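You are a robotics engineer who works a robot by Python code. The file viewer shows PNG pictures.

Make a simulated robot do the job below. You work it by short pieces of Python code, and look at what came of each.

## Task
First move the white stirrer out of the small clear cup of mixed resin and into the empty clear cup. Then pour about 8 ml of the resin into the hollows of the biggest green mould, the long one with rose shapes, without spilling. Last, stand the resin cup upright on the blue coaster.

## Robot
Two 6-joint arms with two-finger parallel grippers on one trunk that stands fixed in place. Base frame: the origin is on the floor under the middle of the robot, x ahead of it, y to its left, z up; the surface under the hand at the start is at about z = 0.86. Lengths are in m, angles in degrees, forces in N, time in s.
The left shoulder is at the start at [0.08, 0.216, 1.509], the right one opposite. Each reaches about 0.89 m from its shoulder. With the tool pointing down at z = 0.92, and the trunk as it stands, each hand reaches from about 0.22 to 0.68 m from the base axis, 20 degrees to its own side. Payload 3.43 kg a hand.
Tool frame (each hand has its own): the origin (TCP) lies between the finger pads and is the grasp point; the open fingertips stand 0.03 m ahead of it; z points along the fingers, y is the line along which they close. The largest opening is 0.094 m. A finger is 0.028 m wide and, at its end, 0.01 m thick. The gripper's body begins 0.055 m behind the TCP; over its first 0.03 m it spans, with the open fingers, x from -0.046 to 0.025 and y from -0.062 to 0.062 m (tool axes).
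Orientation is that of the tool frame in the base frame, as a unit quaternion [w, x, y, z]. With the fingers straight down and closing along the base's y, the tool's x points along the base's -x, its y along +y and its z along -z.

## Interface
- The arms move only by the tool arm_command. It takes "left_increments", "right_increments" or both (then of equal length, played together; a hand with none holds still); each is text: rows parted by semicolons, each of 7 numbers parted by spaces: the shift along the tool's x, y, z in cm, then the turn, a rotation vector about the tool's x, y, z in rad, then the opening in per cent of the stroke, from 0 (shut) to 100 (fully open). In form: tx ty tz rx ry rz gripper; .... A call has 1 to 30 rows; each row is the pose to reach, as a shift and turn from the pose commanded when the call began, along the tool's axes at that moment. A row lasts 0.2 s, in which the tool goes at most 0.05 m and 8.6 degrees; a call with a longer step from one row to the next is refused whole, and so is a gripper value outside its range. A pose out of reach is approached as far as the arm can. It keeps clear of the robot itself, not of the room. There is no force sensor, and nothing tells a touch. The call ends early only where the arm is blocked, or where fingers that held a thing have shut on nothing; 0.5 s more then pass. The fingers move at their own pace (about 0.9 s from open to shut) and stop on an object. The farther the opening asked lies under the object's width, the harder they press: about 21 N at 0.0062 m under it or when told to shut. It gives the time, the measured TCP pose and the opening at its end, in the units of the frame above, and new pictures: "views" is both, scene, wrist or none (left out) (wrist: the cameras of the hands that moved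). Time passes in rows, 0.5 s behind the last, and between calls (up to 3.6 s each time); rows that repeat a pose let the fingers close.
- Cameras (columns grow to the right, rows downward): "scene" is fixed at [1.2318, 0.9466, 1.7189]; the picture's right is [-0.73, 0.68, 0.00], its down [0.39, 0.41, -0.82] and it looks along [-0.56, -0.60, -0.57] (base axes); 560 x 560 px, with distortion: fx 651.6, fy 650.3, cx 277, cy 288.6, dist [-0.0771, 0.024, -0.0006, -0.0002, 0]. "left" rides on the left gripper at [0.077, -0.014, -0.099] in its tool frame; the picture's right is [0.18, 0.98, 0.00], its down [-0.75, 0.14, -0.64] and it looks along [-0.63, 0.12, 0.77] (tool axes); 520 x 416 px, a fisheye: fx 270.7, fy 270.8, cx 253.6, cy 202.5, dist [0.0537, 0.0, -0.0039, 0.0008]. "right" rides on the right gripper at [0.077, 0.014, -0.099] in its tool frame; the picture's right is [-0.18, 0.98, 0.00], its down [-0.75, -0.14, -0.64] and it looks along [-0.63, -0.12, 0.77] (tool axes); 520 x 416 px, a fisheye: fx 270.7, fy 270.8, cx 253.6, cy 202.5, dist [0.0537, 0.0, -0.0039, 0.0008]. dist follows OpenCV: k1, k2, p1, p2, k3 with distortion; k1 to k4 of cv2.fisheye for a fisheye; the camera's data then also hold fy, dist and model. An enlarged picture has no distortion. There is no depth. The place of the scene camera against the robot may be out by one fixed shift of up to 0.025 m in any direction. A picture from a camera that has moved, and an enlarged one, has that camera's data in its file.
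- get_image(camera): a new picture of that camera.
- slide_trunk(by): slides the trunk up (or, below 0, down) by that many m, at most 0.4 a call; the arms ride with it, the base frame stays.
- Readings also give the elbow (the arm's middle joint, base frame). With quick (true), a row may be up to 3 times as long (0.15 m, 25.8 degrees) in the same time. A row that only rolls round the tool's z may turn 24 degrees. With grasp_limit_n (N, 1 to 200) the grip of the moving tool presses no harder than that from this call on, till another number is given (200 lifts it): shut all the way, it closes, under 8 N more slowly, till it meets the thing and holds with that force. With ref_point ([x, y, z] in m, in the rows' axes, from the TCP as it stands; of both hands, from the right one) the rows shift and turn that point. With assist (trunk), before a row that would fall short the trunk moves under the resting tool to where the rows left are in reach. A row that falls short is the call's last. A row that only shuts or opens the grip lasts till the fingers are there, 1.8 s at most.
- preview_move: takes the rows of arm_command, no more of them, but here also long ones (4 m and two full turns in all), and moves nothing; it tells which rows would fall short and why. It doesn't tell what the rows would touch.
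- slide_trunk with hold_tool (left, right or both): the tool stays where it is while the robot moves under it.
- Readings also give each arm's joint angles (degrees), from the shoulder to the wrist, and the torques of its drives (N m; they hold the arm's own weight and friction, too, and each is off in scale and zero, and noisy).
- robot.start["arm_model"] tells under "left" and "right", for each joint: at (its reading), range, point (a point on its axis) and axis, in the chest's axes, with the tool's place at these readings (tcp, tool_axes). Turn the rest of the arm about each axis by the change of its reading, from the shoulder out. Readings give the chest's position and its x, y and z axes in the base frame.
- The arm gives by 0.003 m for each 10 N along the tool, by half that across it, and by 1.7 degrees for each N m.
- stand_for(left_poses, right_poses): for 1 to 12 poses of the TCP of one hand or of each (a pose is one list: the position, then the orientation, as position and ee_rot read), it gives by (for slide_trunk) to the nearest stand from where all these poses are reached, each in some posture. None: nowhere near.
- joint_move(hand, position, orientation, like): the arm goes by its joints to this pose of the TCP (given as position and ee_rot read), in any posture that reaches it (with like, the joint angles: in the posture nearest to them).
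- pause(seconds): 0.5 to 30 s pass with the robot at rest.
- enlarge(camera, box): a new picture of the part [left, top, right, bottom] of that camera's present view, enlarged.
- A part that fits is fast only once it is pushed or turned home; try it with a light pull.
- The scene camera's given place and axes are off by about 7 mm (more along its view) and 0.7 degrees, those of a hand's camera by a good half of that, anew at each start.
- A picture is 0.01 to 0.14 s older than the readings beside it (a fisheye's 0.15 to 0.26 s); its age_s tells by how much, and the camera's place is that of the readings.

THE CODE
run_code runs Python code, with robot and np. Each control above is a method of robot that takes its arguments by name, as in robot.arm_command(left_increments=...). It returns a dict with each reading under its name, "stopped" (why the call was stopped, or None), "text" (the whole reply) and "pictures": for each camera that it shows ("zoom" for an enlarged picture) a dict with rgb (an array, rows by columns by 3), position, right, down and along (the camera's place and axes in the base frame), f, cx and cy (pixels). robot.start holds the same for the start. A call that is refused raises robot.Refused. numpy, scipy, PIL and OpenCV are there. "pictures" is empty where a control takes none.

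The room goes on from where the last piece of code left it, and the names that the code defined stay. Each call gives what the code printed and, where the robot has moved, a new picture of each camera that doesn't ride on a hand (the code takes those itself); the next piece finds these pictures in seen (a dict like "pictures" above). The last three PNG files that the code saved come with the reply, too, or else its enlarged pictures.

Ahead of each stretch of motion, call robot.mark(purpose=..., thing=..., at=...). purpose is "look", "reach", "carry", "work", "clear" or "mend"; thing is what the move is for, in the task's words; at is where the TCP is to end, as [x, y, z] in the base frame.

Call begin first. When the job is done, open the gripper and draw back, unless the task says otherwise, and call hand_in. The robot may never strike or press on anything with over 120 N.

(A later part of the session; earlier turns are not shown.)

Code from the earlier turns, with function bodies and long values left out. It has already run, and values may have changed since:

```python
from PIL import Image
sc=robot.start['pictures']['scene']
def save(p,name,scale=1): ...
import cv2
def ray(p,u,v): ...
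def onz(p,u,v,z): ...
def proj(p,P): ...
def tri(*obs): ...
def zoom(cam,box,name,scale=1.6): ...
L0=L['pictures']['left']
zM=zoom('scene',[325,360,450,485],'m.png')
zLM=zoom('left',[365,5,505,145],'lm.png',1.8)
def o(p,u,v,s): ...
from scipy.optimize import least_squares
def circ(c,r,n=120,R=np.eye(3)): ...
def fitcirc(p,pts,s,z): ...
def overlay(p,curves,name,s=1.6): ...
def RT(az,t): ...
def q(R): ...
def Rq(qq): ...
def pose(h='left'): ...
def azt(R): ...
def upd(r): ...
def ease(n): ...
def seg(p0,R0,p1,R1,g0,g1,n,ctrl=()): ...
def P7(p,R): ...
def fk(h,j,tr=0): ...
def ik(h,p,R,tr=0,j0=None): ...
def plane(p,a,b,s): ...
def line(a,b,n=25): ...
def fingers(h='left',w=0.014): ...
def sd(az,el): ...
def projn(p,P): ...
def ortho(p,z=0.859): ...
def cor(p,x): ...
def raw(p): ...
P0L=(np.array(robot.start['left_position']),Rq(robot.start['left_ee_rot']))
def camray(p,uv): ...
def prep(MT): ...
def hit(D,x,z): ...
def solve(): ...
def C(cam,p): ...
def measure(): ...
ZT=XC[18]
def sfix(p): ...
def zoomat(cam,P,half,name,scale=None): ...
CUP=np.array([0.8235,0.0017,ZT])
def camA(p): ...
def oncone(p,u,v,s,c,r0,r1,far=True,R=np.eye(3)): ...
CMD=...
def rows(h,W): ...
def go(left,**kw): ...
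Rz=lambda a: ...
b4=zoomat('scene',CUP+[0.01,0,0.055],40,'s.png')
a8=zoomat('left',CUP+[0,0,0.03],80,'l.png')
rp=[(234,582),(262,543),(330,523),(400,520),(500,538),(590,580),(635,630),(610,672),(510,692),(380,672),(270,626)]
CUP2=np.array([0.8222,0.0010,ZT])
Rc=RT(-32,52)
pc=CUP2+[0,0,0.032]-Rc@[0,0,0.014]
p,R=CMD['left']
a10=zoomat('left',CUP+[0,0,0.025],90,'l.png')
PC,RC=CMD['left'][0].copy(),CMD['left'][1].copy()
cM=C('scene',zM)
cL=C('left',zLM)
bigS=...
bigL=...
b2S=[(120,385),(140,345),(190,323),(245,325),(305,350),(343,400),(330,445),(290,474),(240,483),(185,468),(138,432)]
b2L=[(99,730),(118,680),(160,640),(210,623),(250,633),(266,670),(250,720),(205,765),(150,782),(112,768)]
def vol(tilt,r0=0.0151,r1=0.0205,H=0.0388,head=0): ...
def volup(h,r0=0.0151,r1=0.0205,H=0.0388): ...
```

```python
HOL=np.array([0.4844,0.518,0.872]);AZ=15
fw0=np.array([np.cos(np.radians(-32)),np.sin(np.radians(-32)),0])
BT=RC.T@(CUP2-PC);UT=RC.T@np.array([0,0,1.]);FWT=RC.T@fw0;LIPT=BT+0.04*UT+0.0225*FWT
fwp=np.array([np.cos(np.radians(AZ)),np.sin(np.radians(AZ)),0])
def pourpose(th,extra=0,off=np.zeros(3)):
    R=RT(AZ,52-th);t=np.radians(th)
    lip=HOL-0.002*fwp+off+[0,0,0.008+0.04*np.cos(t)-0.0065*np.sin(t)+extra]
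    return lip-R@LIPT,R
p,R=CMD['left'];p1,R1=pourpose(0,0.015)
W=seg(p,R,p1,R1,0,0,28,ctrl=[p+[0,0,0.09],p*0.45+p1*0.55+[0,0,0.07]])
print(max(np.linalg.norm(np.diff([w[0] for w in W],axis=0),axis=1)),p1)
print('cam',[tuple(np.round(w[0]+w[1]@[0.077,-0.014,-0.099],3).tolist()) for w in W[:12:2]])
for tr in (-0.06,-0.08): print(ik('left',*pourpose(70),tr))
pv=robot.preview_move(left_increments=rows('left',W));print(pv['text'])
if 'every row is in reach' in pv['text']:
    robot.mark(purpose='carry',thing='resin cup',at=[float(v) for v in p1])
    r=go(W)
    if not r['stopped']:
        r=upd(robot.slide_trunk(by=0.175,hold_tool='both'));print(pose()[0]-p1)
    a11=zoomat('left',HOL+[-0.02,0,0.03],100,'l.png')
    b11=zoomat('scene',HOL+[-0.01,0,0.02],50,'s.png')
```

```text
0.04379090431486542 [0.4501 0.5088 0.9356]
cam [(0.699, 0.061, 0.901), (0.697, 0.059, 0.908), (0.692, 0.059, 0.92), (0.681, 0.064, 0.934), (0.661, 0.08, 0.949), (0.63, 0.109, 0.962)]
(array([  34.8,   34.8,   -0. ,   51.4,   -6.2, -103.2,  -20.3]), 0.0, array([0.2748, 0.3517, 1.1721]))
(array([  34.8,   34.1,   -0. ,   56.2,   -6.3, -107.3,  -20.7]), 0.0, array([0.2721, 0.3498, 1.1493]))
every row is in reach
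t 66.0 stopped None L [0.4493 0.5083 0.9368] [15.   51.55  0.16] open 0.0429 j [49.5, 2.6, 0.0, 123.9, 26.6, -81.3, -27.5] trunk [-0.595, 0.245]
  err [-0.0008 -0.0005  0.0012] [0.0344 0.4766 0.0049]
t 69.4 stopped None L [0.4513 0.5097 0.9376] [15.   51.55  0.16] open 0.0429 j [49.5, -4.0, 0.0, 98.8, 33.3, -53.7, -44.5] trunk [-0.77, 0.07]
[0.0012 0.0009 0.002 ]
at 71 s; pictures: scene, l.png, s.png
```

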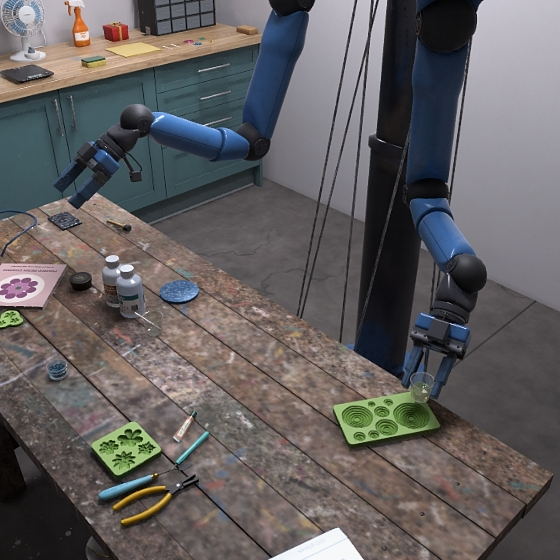

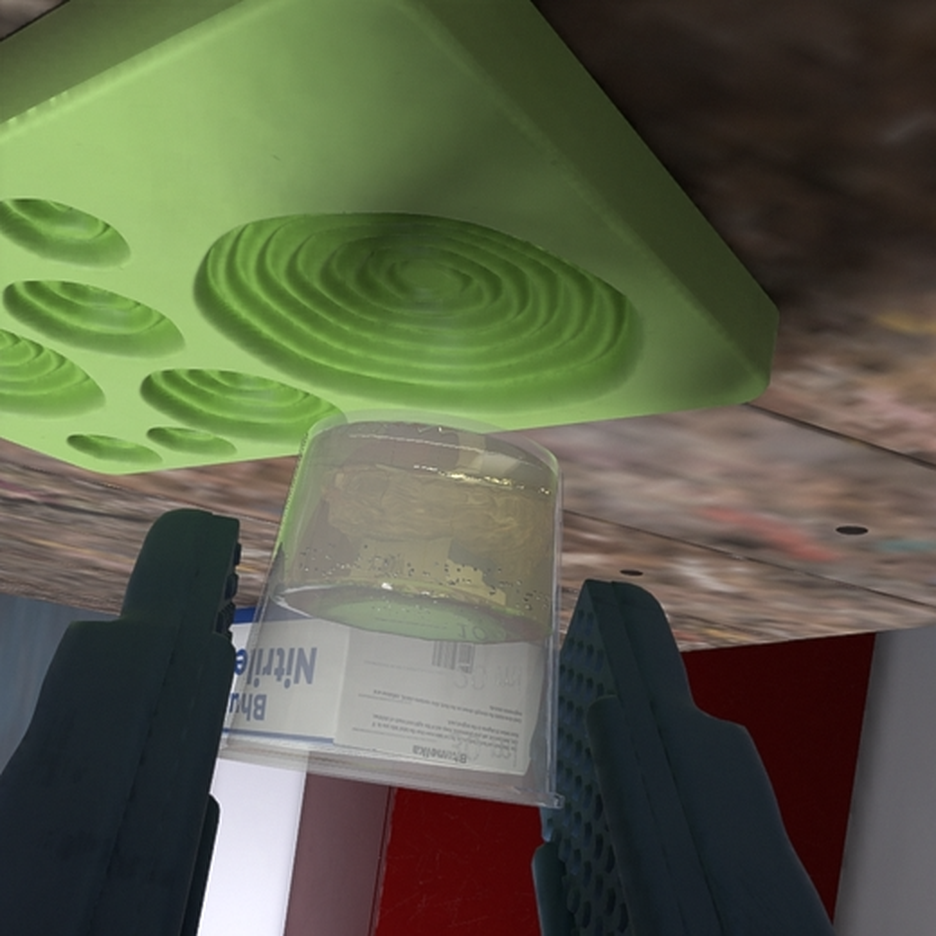

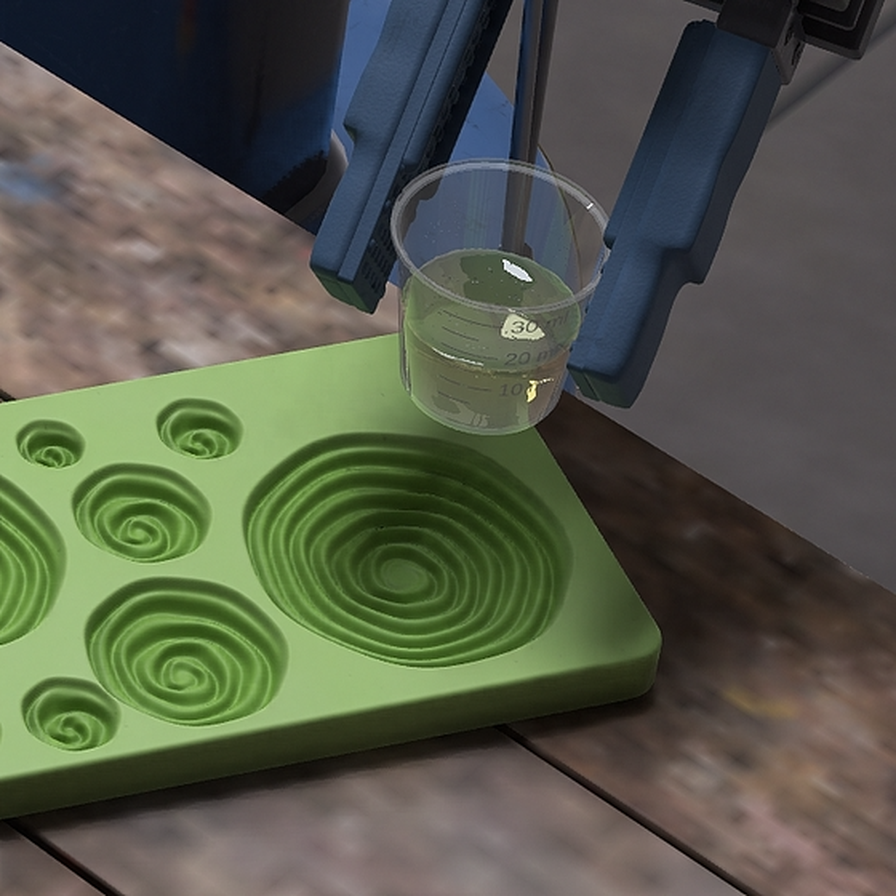

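```python
def cupframe(P=None):
    p,R=P or pose();u=R@UT;f=R@FWT;return p+R@BT,np.stack([f,np.cross(u,f),u],1)
def cupcurves(P=None):
    b,Q=cupframe(P);return [(circ(b+0.04*Q[:,2],.0228,80,Q),'cyan'),(circ(b,.016,60,Q),'cyan'),(circ(HOL,.033),'red')]
b,Q=cupframe()
b12=zoomat('scene',b+[0,0,0.02],16,'s.png')
overlay(a11,cupcurves(),'l.png',1.8);overlay(b11,cupcurves(),'s2.png')
```

```text
at 75 s; pictures: s.png, l.png, s2.png
```

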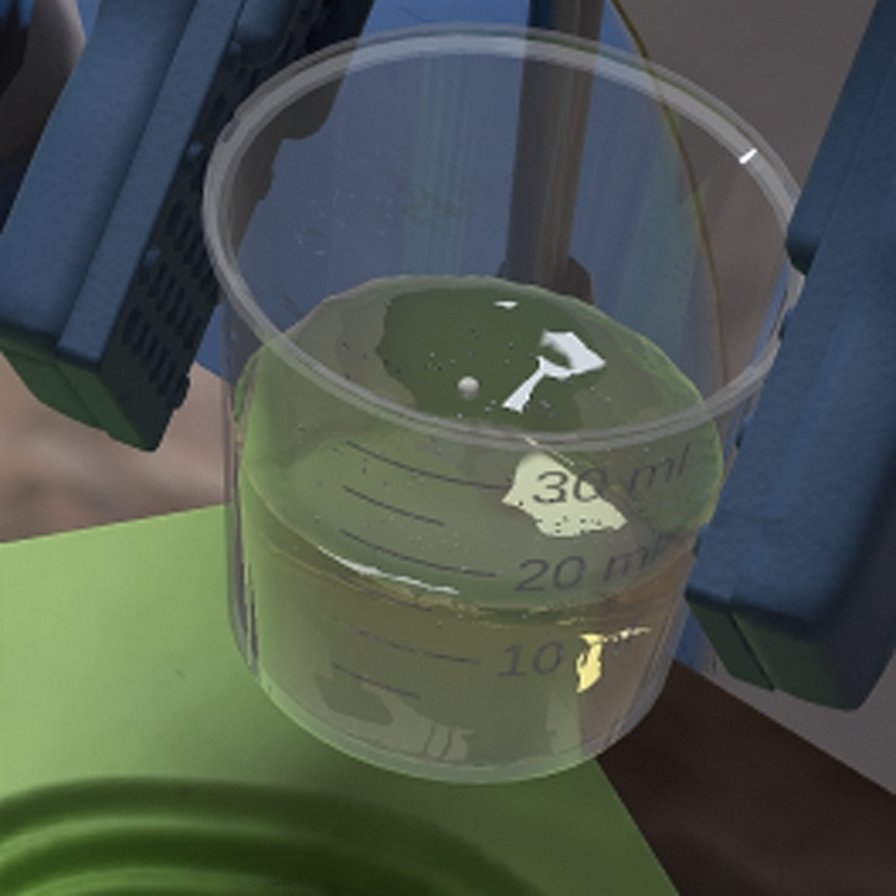

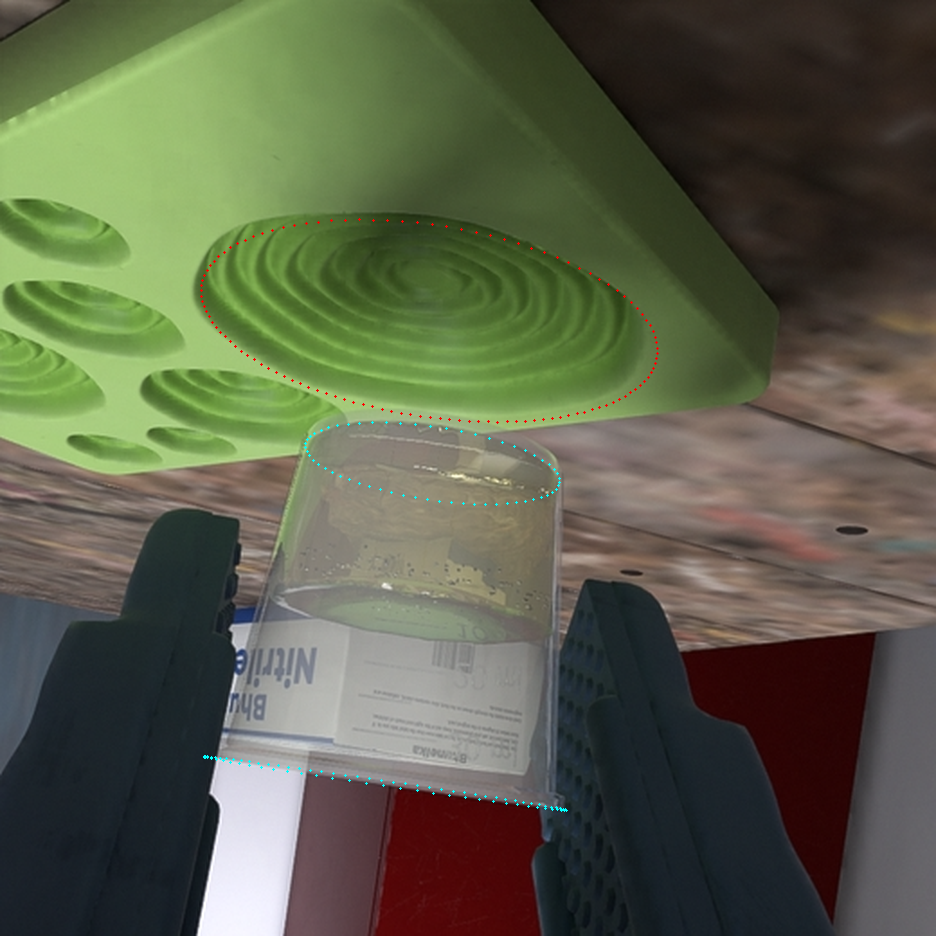

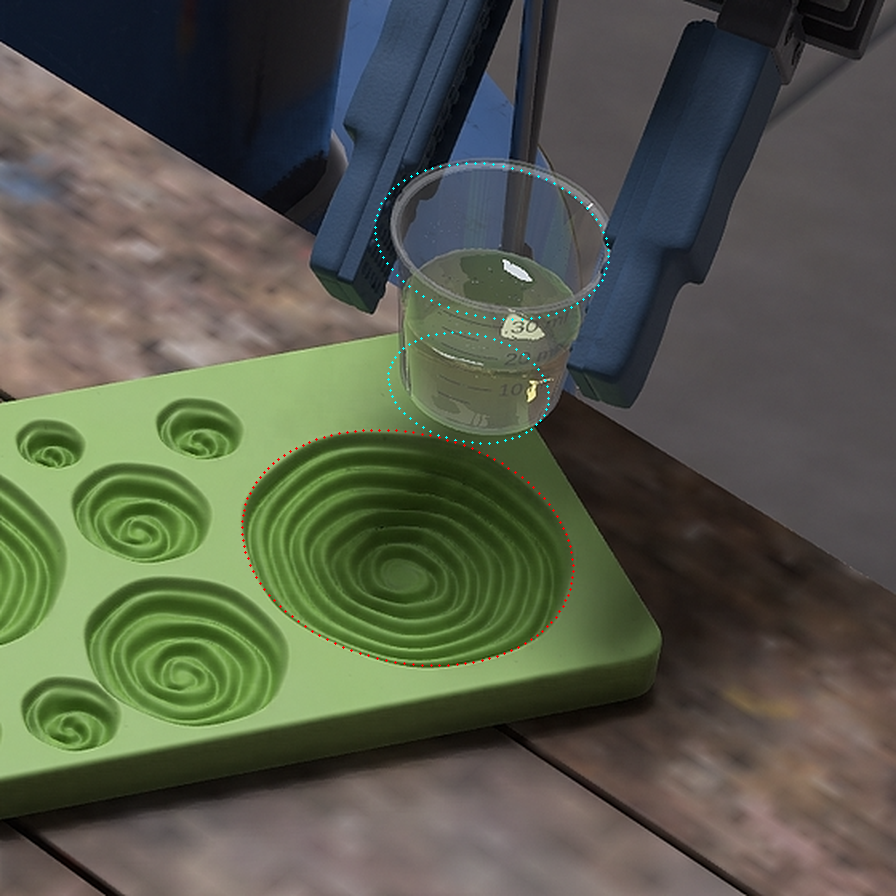

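```python
CMD['left'][0]=CMD['left'][0]+np.array([0.0005,0.0003,0.0012])
OFF=0.010*fwp
ths=np.r_[44*(1-np.cos(np.pi*0.82*np.arange(1,13)/12))/(1-np.cos(np.pi*0.82)),44+14*np.sin(np.pi/2*np.arange(1,10)/9)]
W=[(*pourpose(t,0.016*max(0,1-t/44),OFF*min(1,t/44)),0) for t in ths]
pv=robot.preview_move(left_increments=rows('left',W));print(pv['text'],np.round(ths,1))
def zb(cam,box,name):
    z=zoom(cam,box,name,1.6 if cam=='scene' else 1.8);c=C(cam,z);c['raw']=z;return c
u,v=projn(C('scene',sc),HOL+[0,0,0.015])[0];SB=[int(u)-30,int(v)-30,int(u)+30,int(v)+30];LB=[165,40,345,220]
if 'every row is in reach' in pv['text']:
    robot.mark(purpose='work',thing='pour resin into the rose mould',at=[float(v) for v in W[-1][0]])
    go(W)
    b13=zb('scene',SB,'s.png');a13=zb('left',LB,'l.png');b14=zb('scene',SB,'s2.png')
```

```text
every row is in reach [ 0.5  2.2  4.8  8.3 12.5 17.2 22.2 27.3 32.3 36.9 40.8 44.  46.4 48.8
 51.  53.  54.7 56.1 57.2 57.8 58. ]
t 84.0 stopped None L [0.4746 0.5154 0.9251] [15.08 -6.13  0.  ] open 0.0429 j [36.3, 26.8, 0.0, 69.4, -2.3, -101.9, -21.5] trunk [-0.77, 0.07]
  err [-0.0009 -0.0002  0.0007] [-0.0319  0.1246  0.0755]
at 86 s; pictures: scene, s.png, l.png, s2.png
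```

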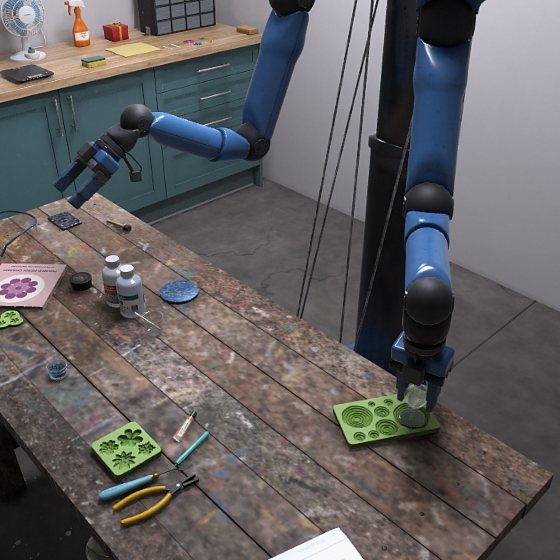

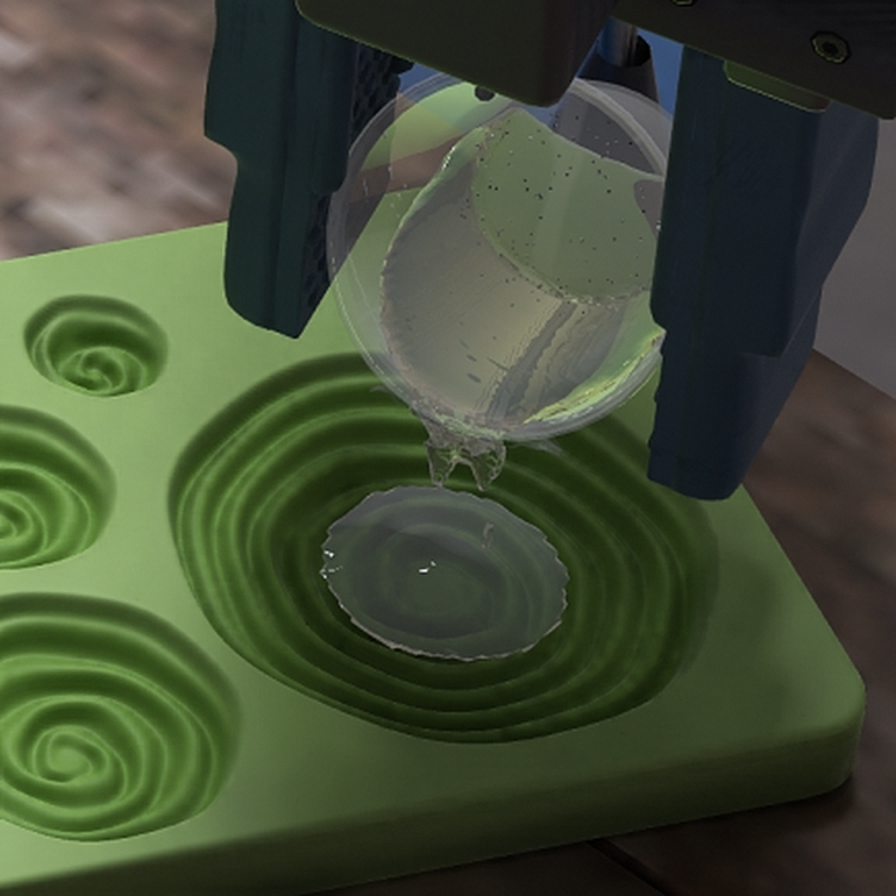

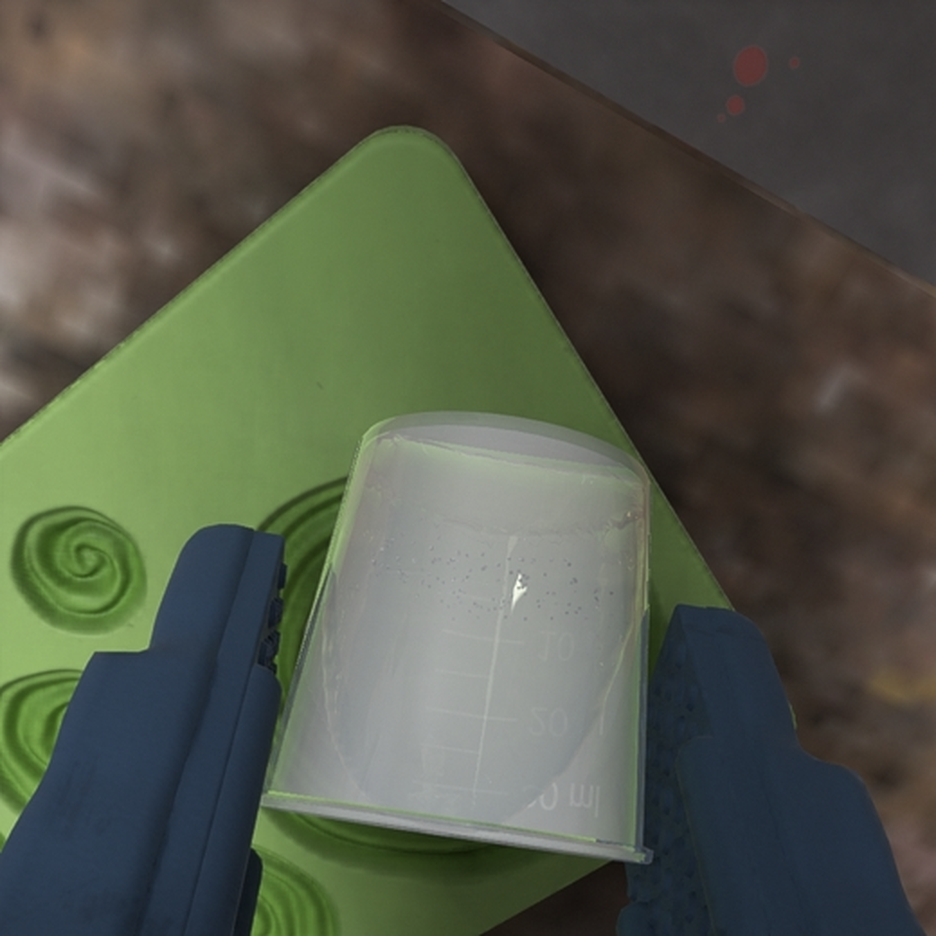

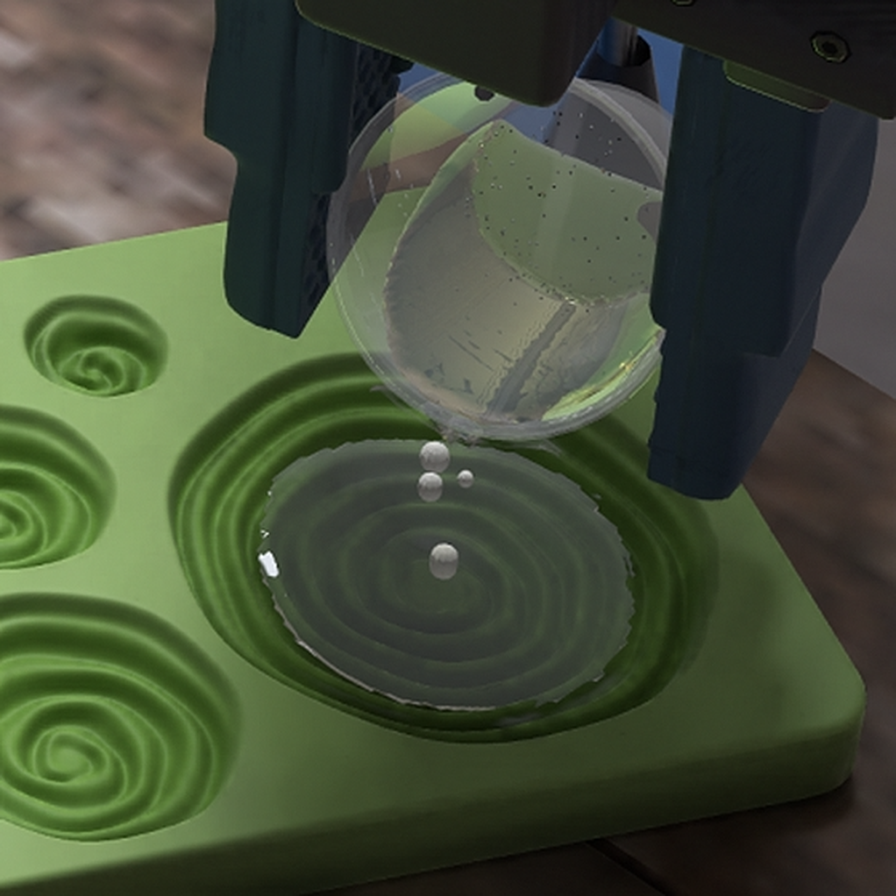

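```python
b15=zb('scene',SB,'s.png');a15=zb('left',[210,105,310,205],'l.png')
from scipy.optimize import brentq
def liqline(V,b,Q,r0=0.0151,r1=0.0205,H=0.0388):
    t=np.arccos(Q[2,2]);hd=brentq(lambda h:vol(np.degrees(t),head=h)-V,-0.04,0.03)
    zs=np.linspace(0,H,50);r=r0+(r1-r0)*zs/H;x=r1-(H-zs)/np.tan(t)-hd/np.sin(t);k=np.abs(x)<r;y=np.sqrt(np.maximum(r*r-x*x,0))
    P=[np.stack([x,s*y,zs+.0012],1)[k] for s in (1,-1)]
    if k[0]:P.append(line([x[0],-y[0],.0012],[x[0],y[0],.0012],30))
    return b+np.vstack(P)@Q.T
def fitshift(p,pts,s,b,Q):
    A=camA(p);rays=[ray(*o(p,u,v,s)) for u,v in pts];dm=np.mean([d for _,d in rays],0);e1=np.cross(dm,A[:,1]);e2=np.cross(dm,e1)
    def f(x):
        c=b+0.0395*Q[:,2]+x[0]*e1+x[1]*e2;return [np.linalg.norm(o_+d*((c-o_)@Q[:,2])/(d@Q[:,2])-c)-x[2] for o_,d in rays]
    r=least_squares(f,[0,0,.0225]);print(r.x,np.abs(r.fun).max());return r.x[0]*e1+r.x[1]*e2
b,Q=cupframe()
shS=fitshift(b15,[(329,240),(345,165),(420,88),(345,330),(400,402),(520,442),(590,420),(650,365),(620,88)],1.6,b,Q)
cols=((12,'red'),(10,'yellow'),(8,'cyan'))
overlay(b15,[(liqline(V,b+shS,Q),c) for V,c in cols],'s2.png')
```

```text
[-0.0011  0.0004  0.0223] 0.0015871715697299282
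at 87 s; pictures: s.png, l.png, s2.png
```

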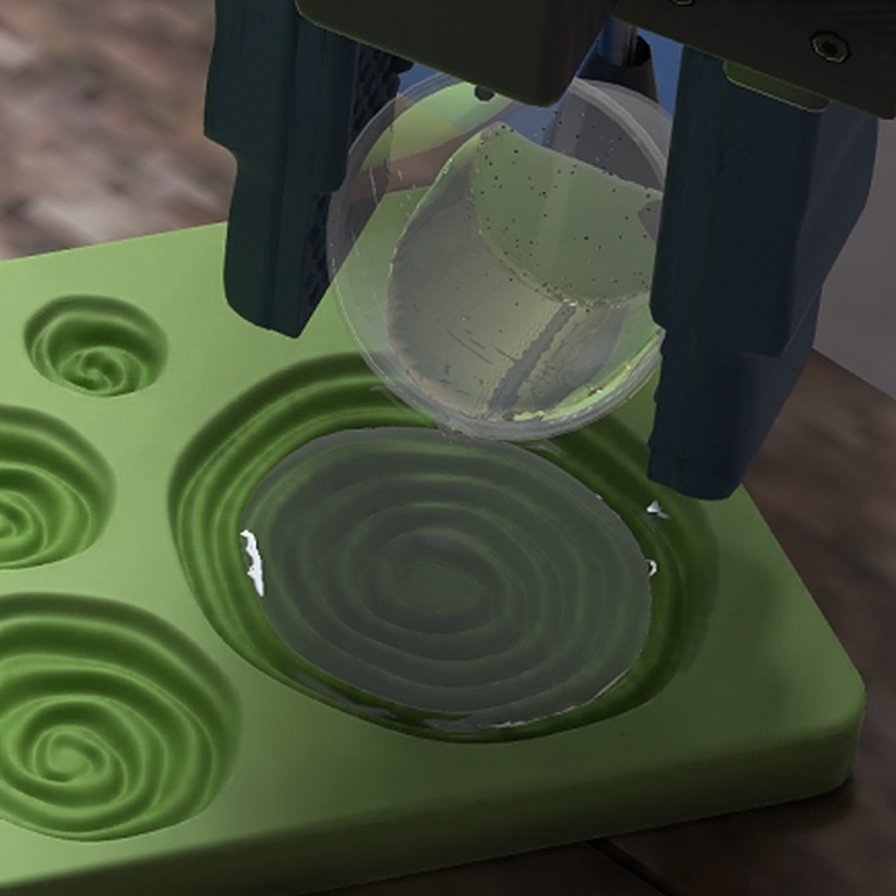

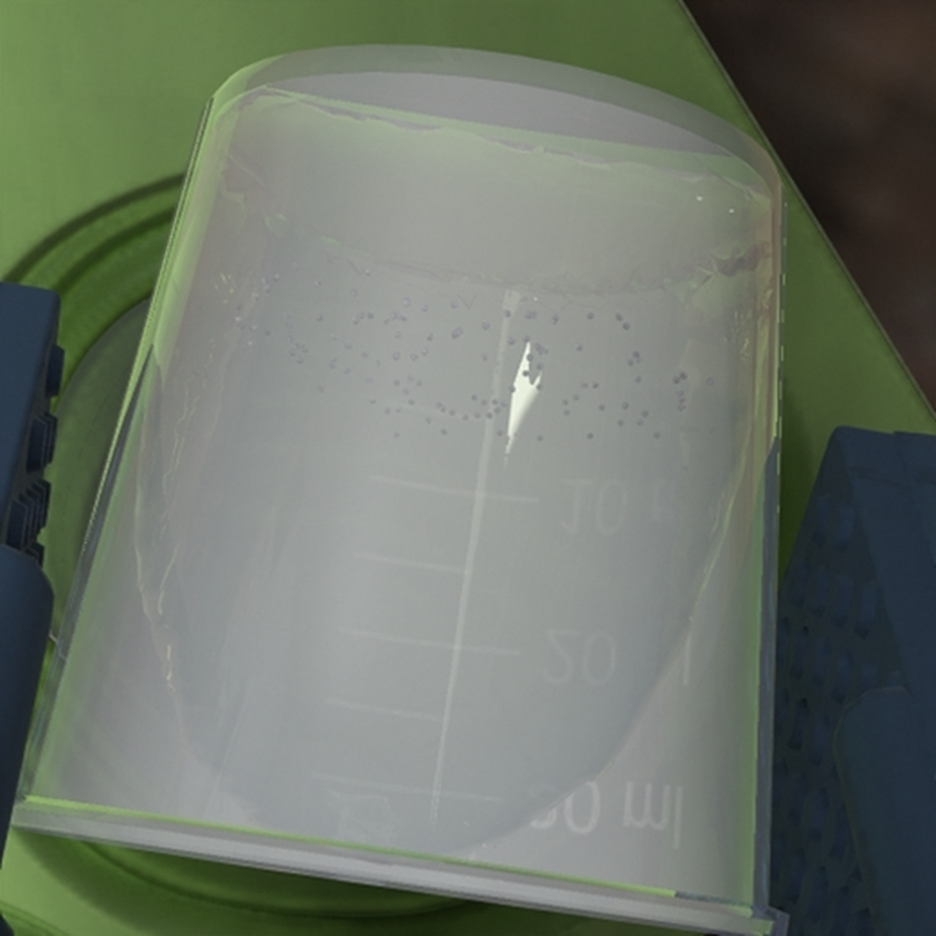

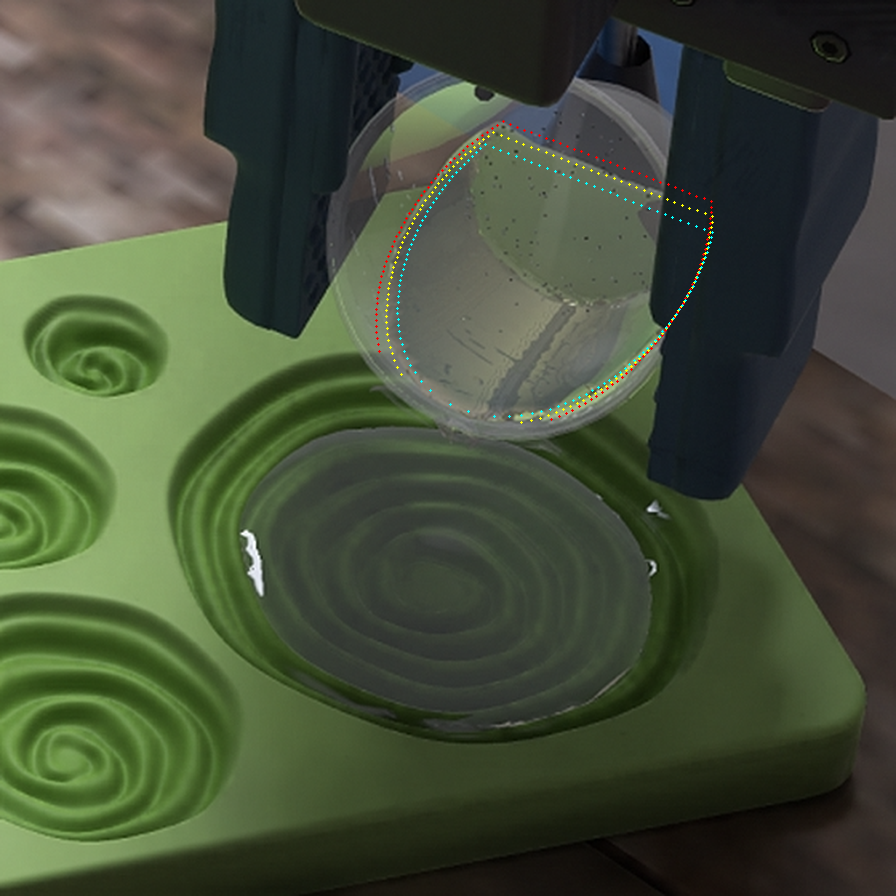

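```python
pud=[(241,525),(265,465),(330,432),(400,426),(560,465),(625,525),(652,600),(632,675),(570,715),(480,727),(380,703),(290,640),(255,590)]
for z in (0.867,0.868,0.869,0.870):print(z,fitcirc(b15,pud,1.6,z))
b16=zb('scene',SB,'s0.png')
W=[(*pourpose(t,0,OFF),0) for t in 58+3.3*ease(5)];W+=[W[-1]]*8
go(W)
b17=zb('scene',SB,'s.png');a17=zb('left',[210,105,310,205],'l.png')
b,Q=cupframe();cols=((10,'red'),(8,'yellow'),(6,'cyan'))
overlay(b17,[(liqline(V,b+shS,Q),c) for V,c in cols],'s2.png')
```

```text
0.867 (array([0.4837, 0.5192, 0.0251]), np.float64(0.0013710605847719465))
0.868 (array([0.4846, 0.5197, 0.0251]), np.float64(0.0013694323814493065))
0.869 (array([0.4855, 0.5202, 0.0251]), np.float64(0.001367804178104625))
0.87 (array([0.4864, 0.5208, 0.025 ]), np.float64(0.0013661759748437516))
t 89.5 stopped None L [0.4759 0.5161 0.9226] [15.11 -9.26 -0.04] open 0.0429 j [35.8, 29.1, 0.0, 65.1, -3.4, -102.8, -21.2] trunk [-0.77, 0.07]
  err [-0.0012  0.0001 -0.0006] [-0.0337 -0.046   0.1093]
at 90 s; pictures: scene, s.png, l.png, s2.png
```

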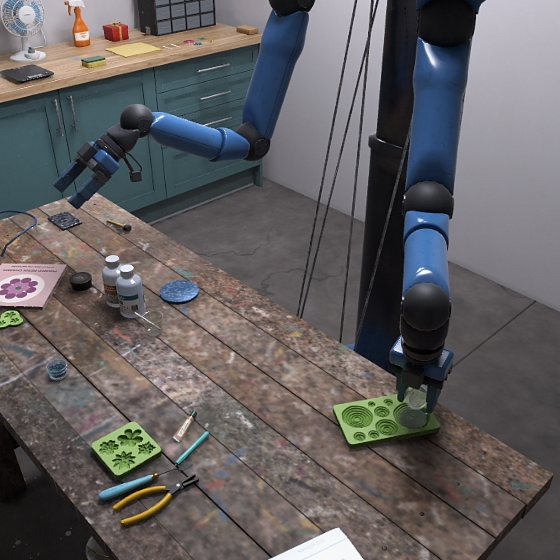

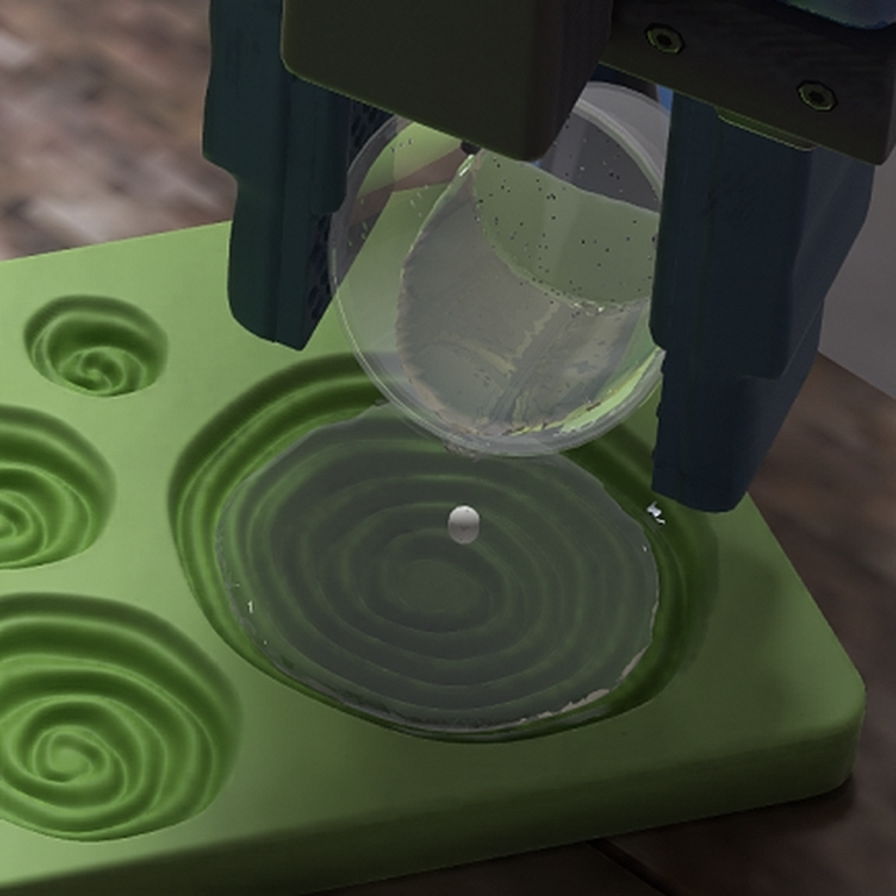

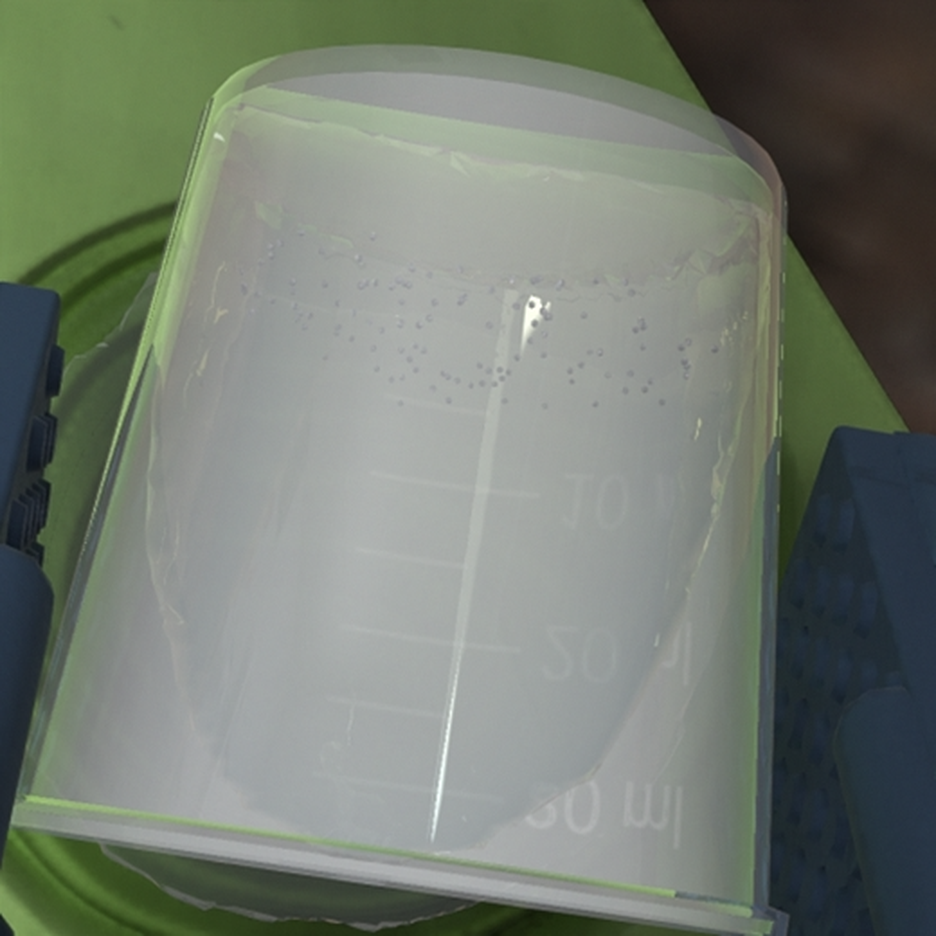

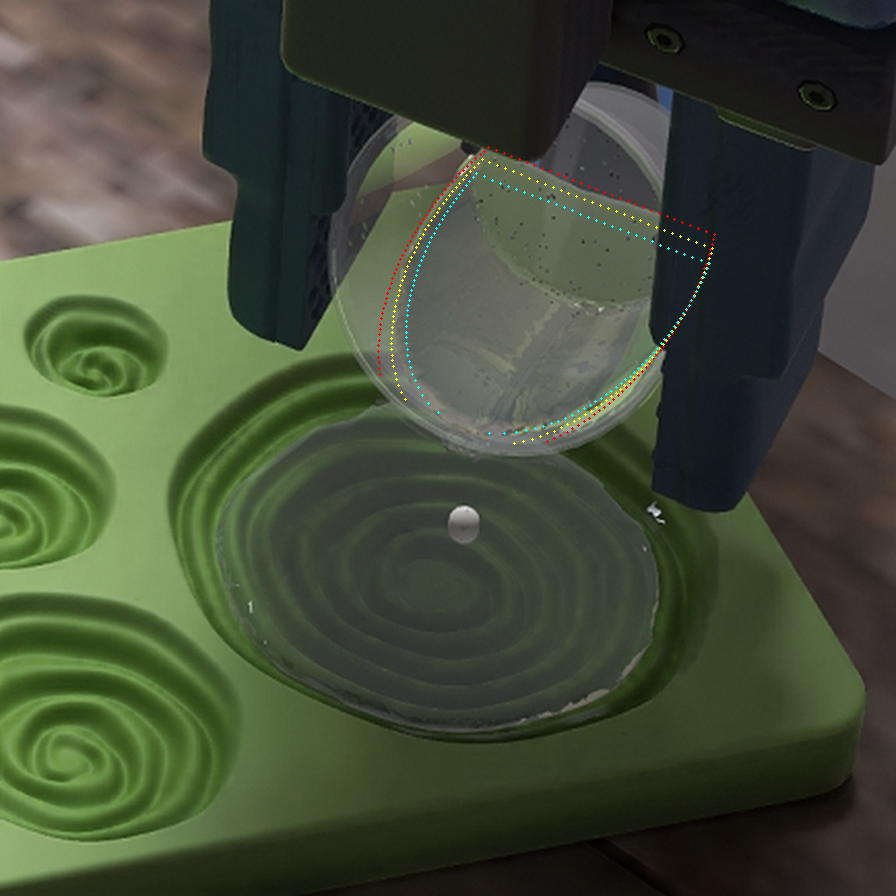

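```python
W=[(*pourpose(t,0.012*max(0,1-t/50),OFF),0) for t in 61.3*(1-ease(15))]
robot.mark(purpose='work',thing='pour resin into the rose mould',at=[float(v) for v in W[-1][0]])
go(W)
b,Q=cupframe()
b18=zoomat('scene',HOL+[-0.01,0,0.02],50,'s2.png')
a18=zb('left',[175,50,345,220],'l.png')
b19=zoomat('scene',b+[0,0,0.02],16,'s.png')
```

```text
t 93.1 stopped None L [0.4588 0.5114 0.9327] [14.91 51.78 -0.08] open 0.0429 j [48.6, -2.9, 0.0, 96.9, 33.4, -52.3, -44.2] trunk [-0.77, 0.07]
  err [-0.0009  0.      0.0001] [-0.1364  0.1958 -0.0944]
at 95 s; pictures: scene, s2.png, l.png, s.png
```

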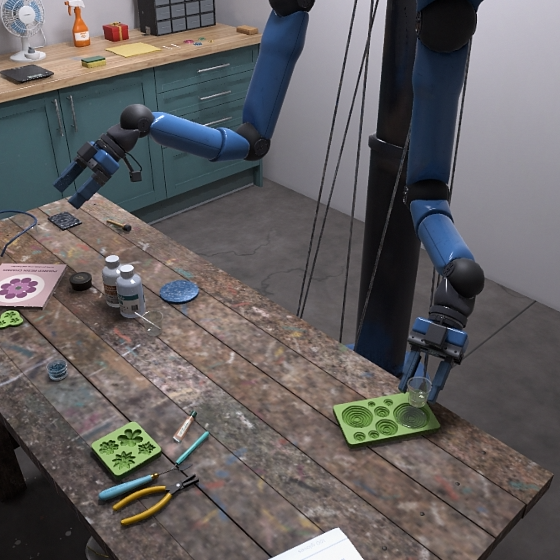

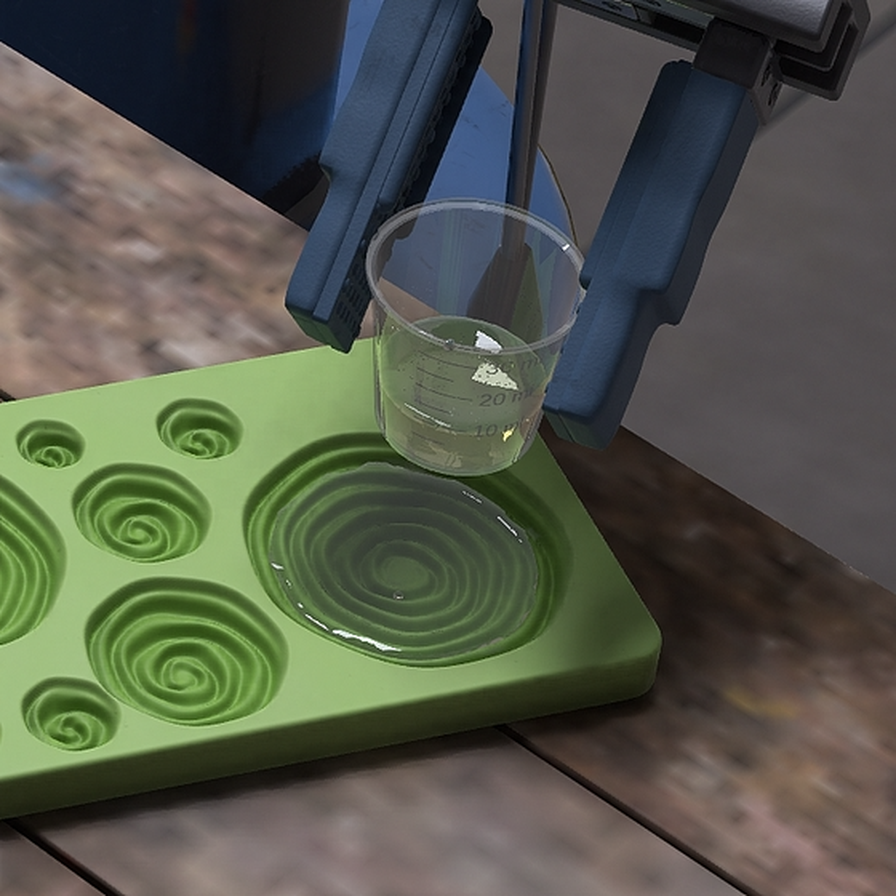

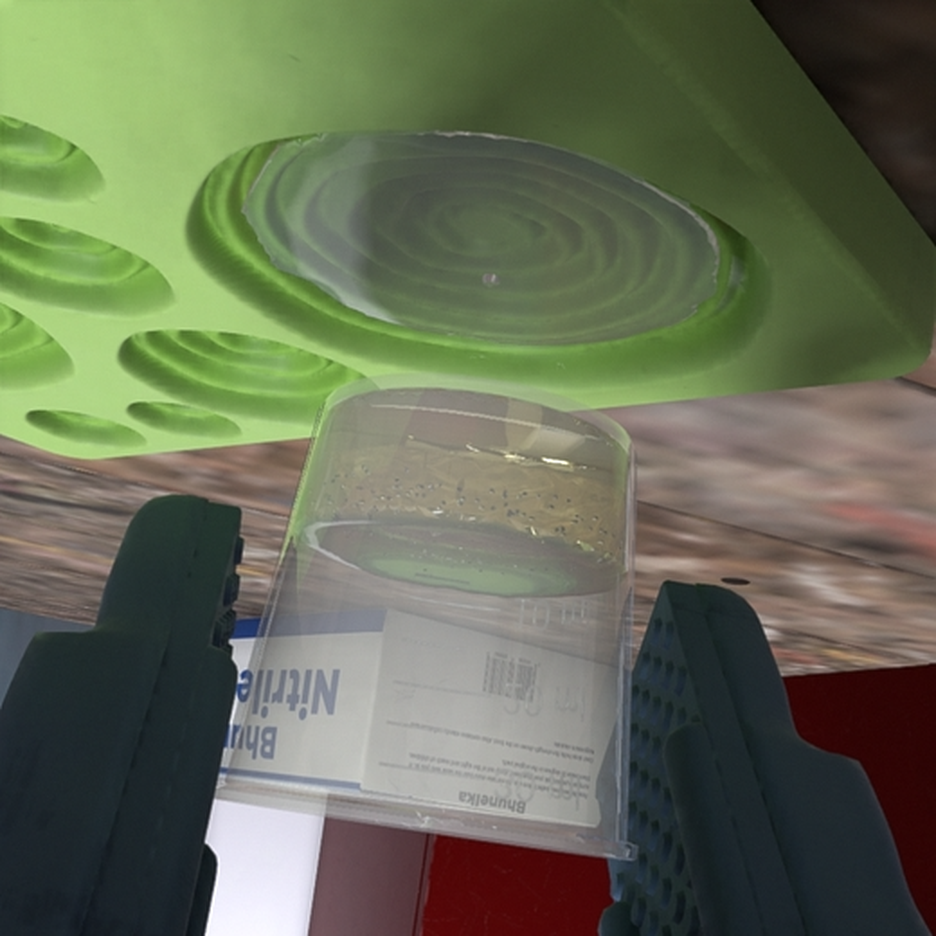

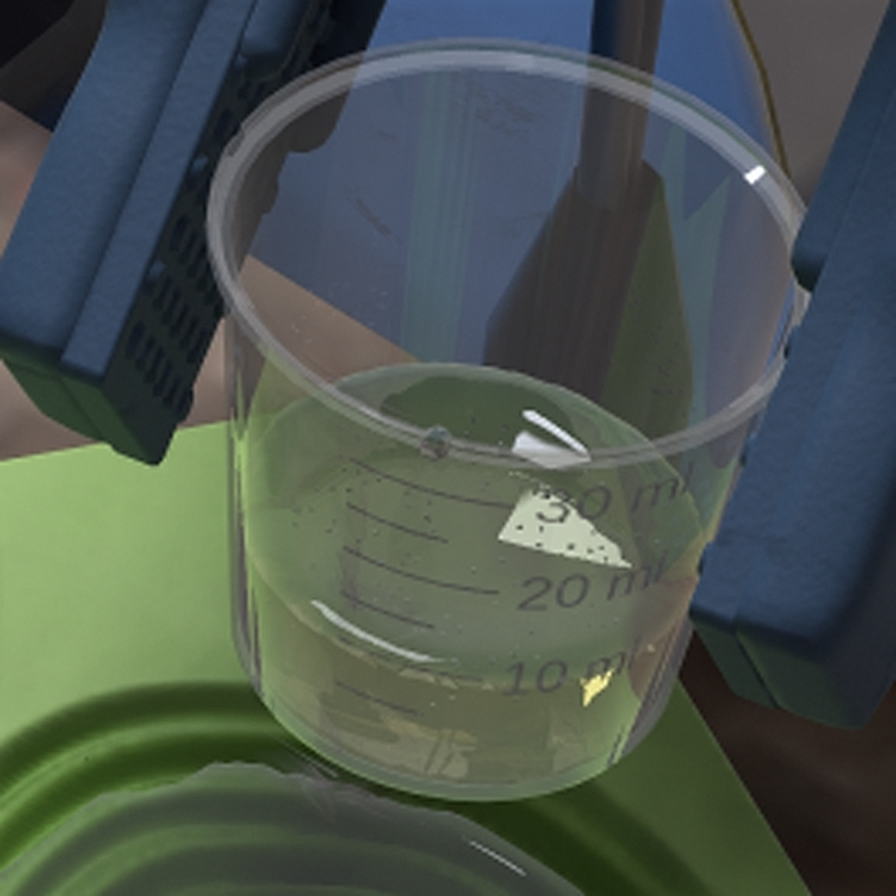

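```python
b20=zoomat('scene',b+[0,0,0.02],16,'s.png')
a20=zb('left',[210,105,310,205],'l.png')
# tool pose from the camera's own place
RCAM=P0L[1].T@camA(L0);TC=np.array([0.0762,-0.0141,-0.1000])
def pose_from(p):
    r=p['raw'];R=camA(r)@RCAM.T;return r['position']-R@TC,R
def incup(p,ref=None):
    b,Q=cupframe(pose_from(p));c=dict(p);c['position']=Q.T@(p['position']-b)
    for k in('right','down','along'):c[k]=Q.T@p[k]
    return c
def side(p,x=0):
    c=incup(p);ys=np.arange(0.026,-0.026,-0.0001);zs=np.arange(0.046,-0.012,-0.0001);Y,Z=np.meshgrid(ys,zs)
    uv=projn(c,np.stack([Y.ravel()*0+x,Y.ravel(),Z.ravel()],1)).reshape(*Y.shape,2).astype(np.float32)
    im=cv2.remap(np.asarray(p['rgb']).astype(np.uint8),uv[...,0],uv[...,1],cv2.INTER_CUBIC)
    for h in range(0,45,5): im[460-h*10,:25]=(255,0,0)
    print(c['position']);return im
Image.fromarray(np.hstack([side(a10),side(a11),side(a20)])).save('cmp.png')
```

```text
[-0.1335 -0.0139  0.0391]
[-0.1335 -0.0139  0.0391]
[-0.1335 -0.0139  0.0391]
at 98 s; pictures: s.png, l.png, cmp.png
```

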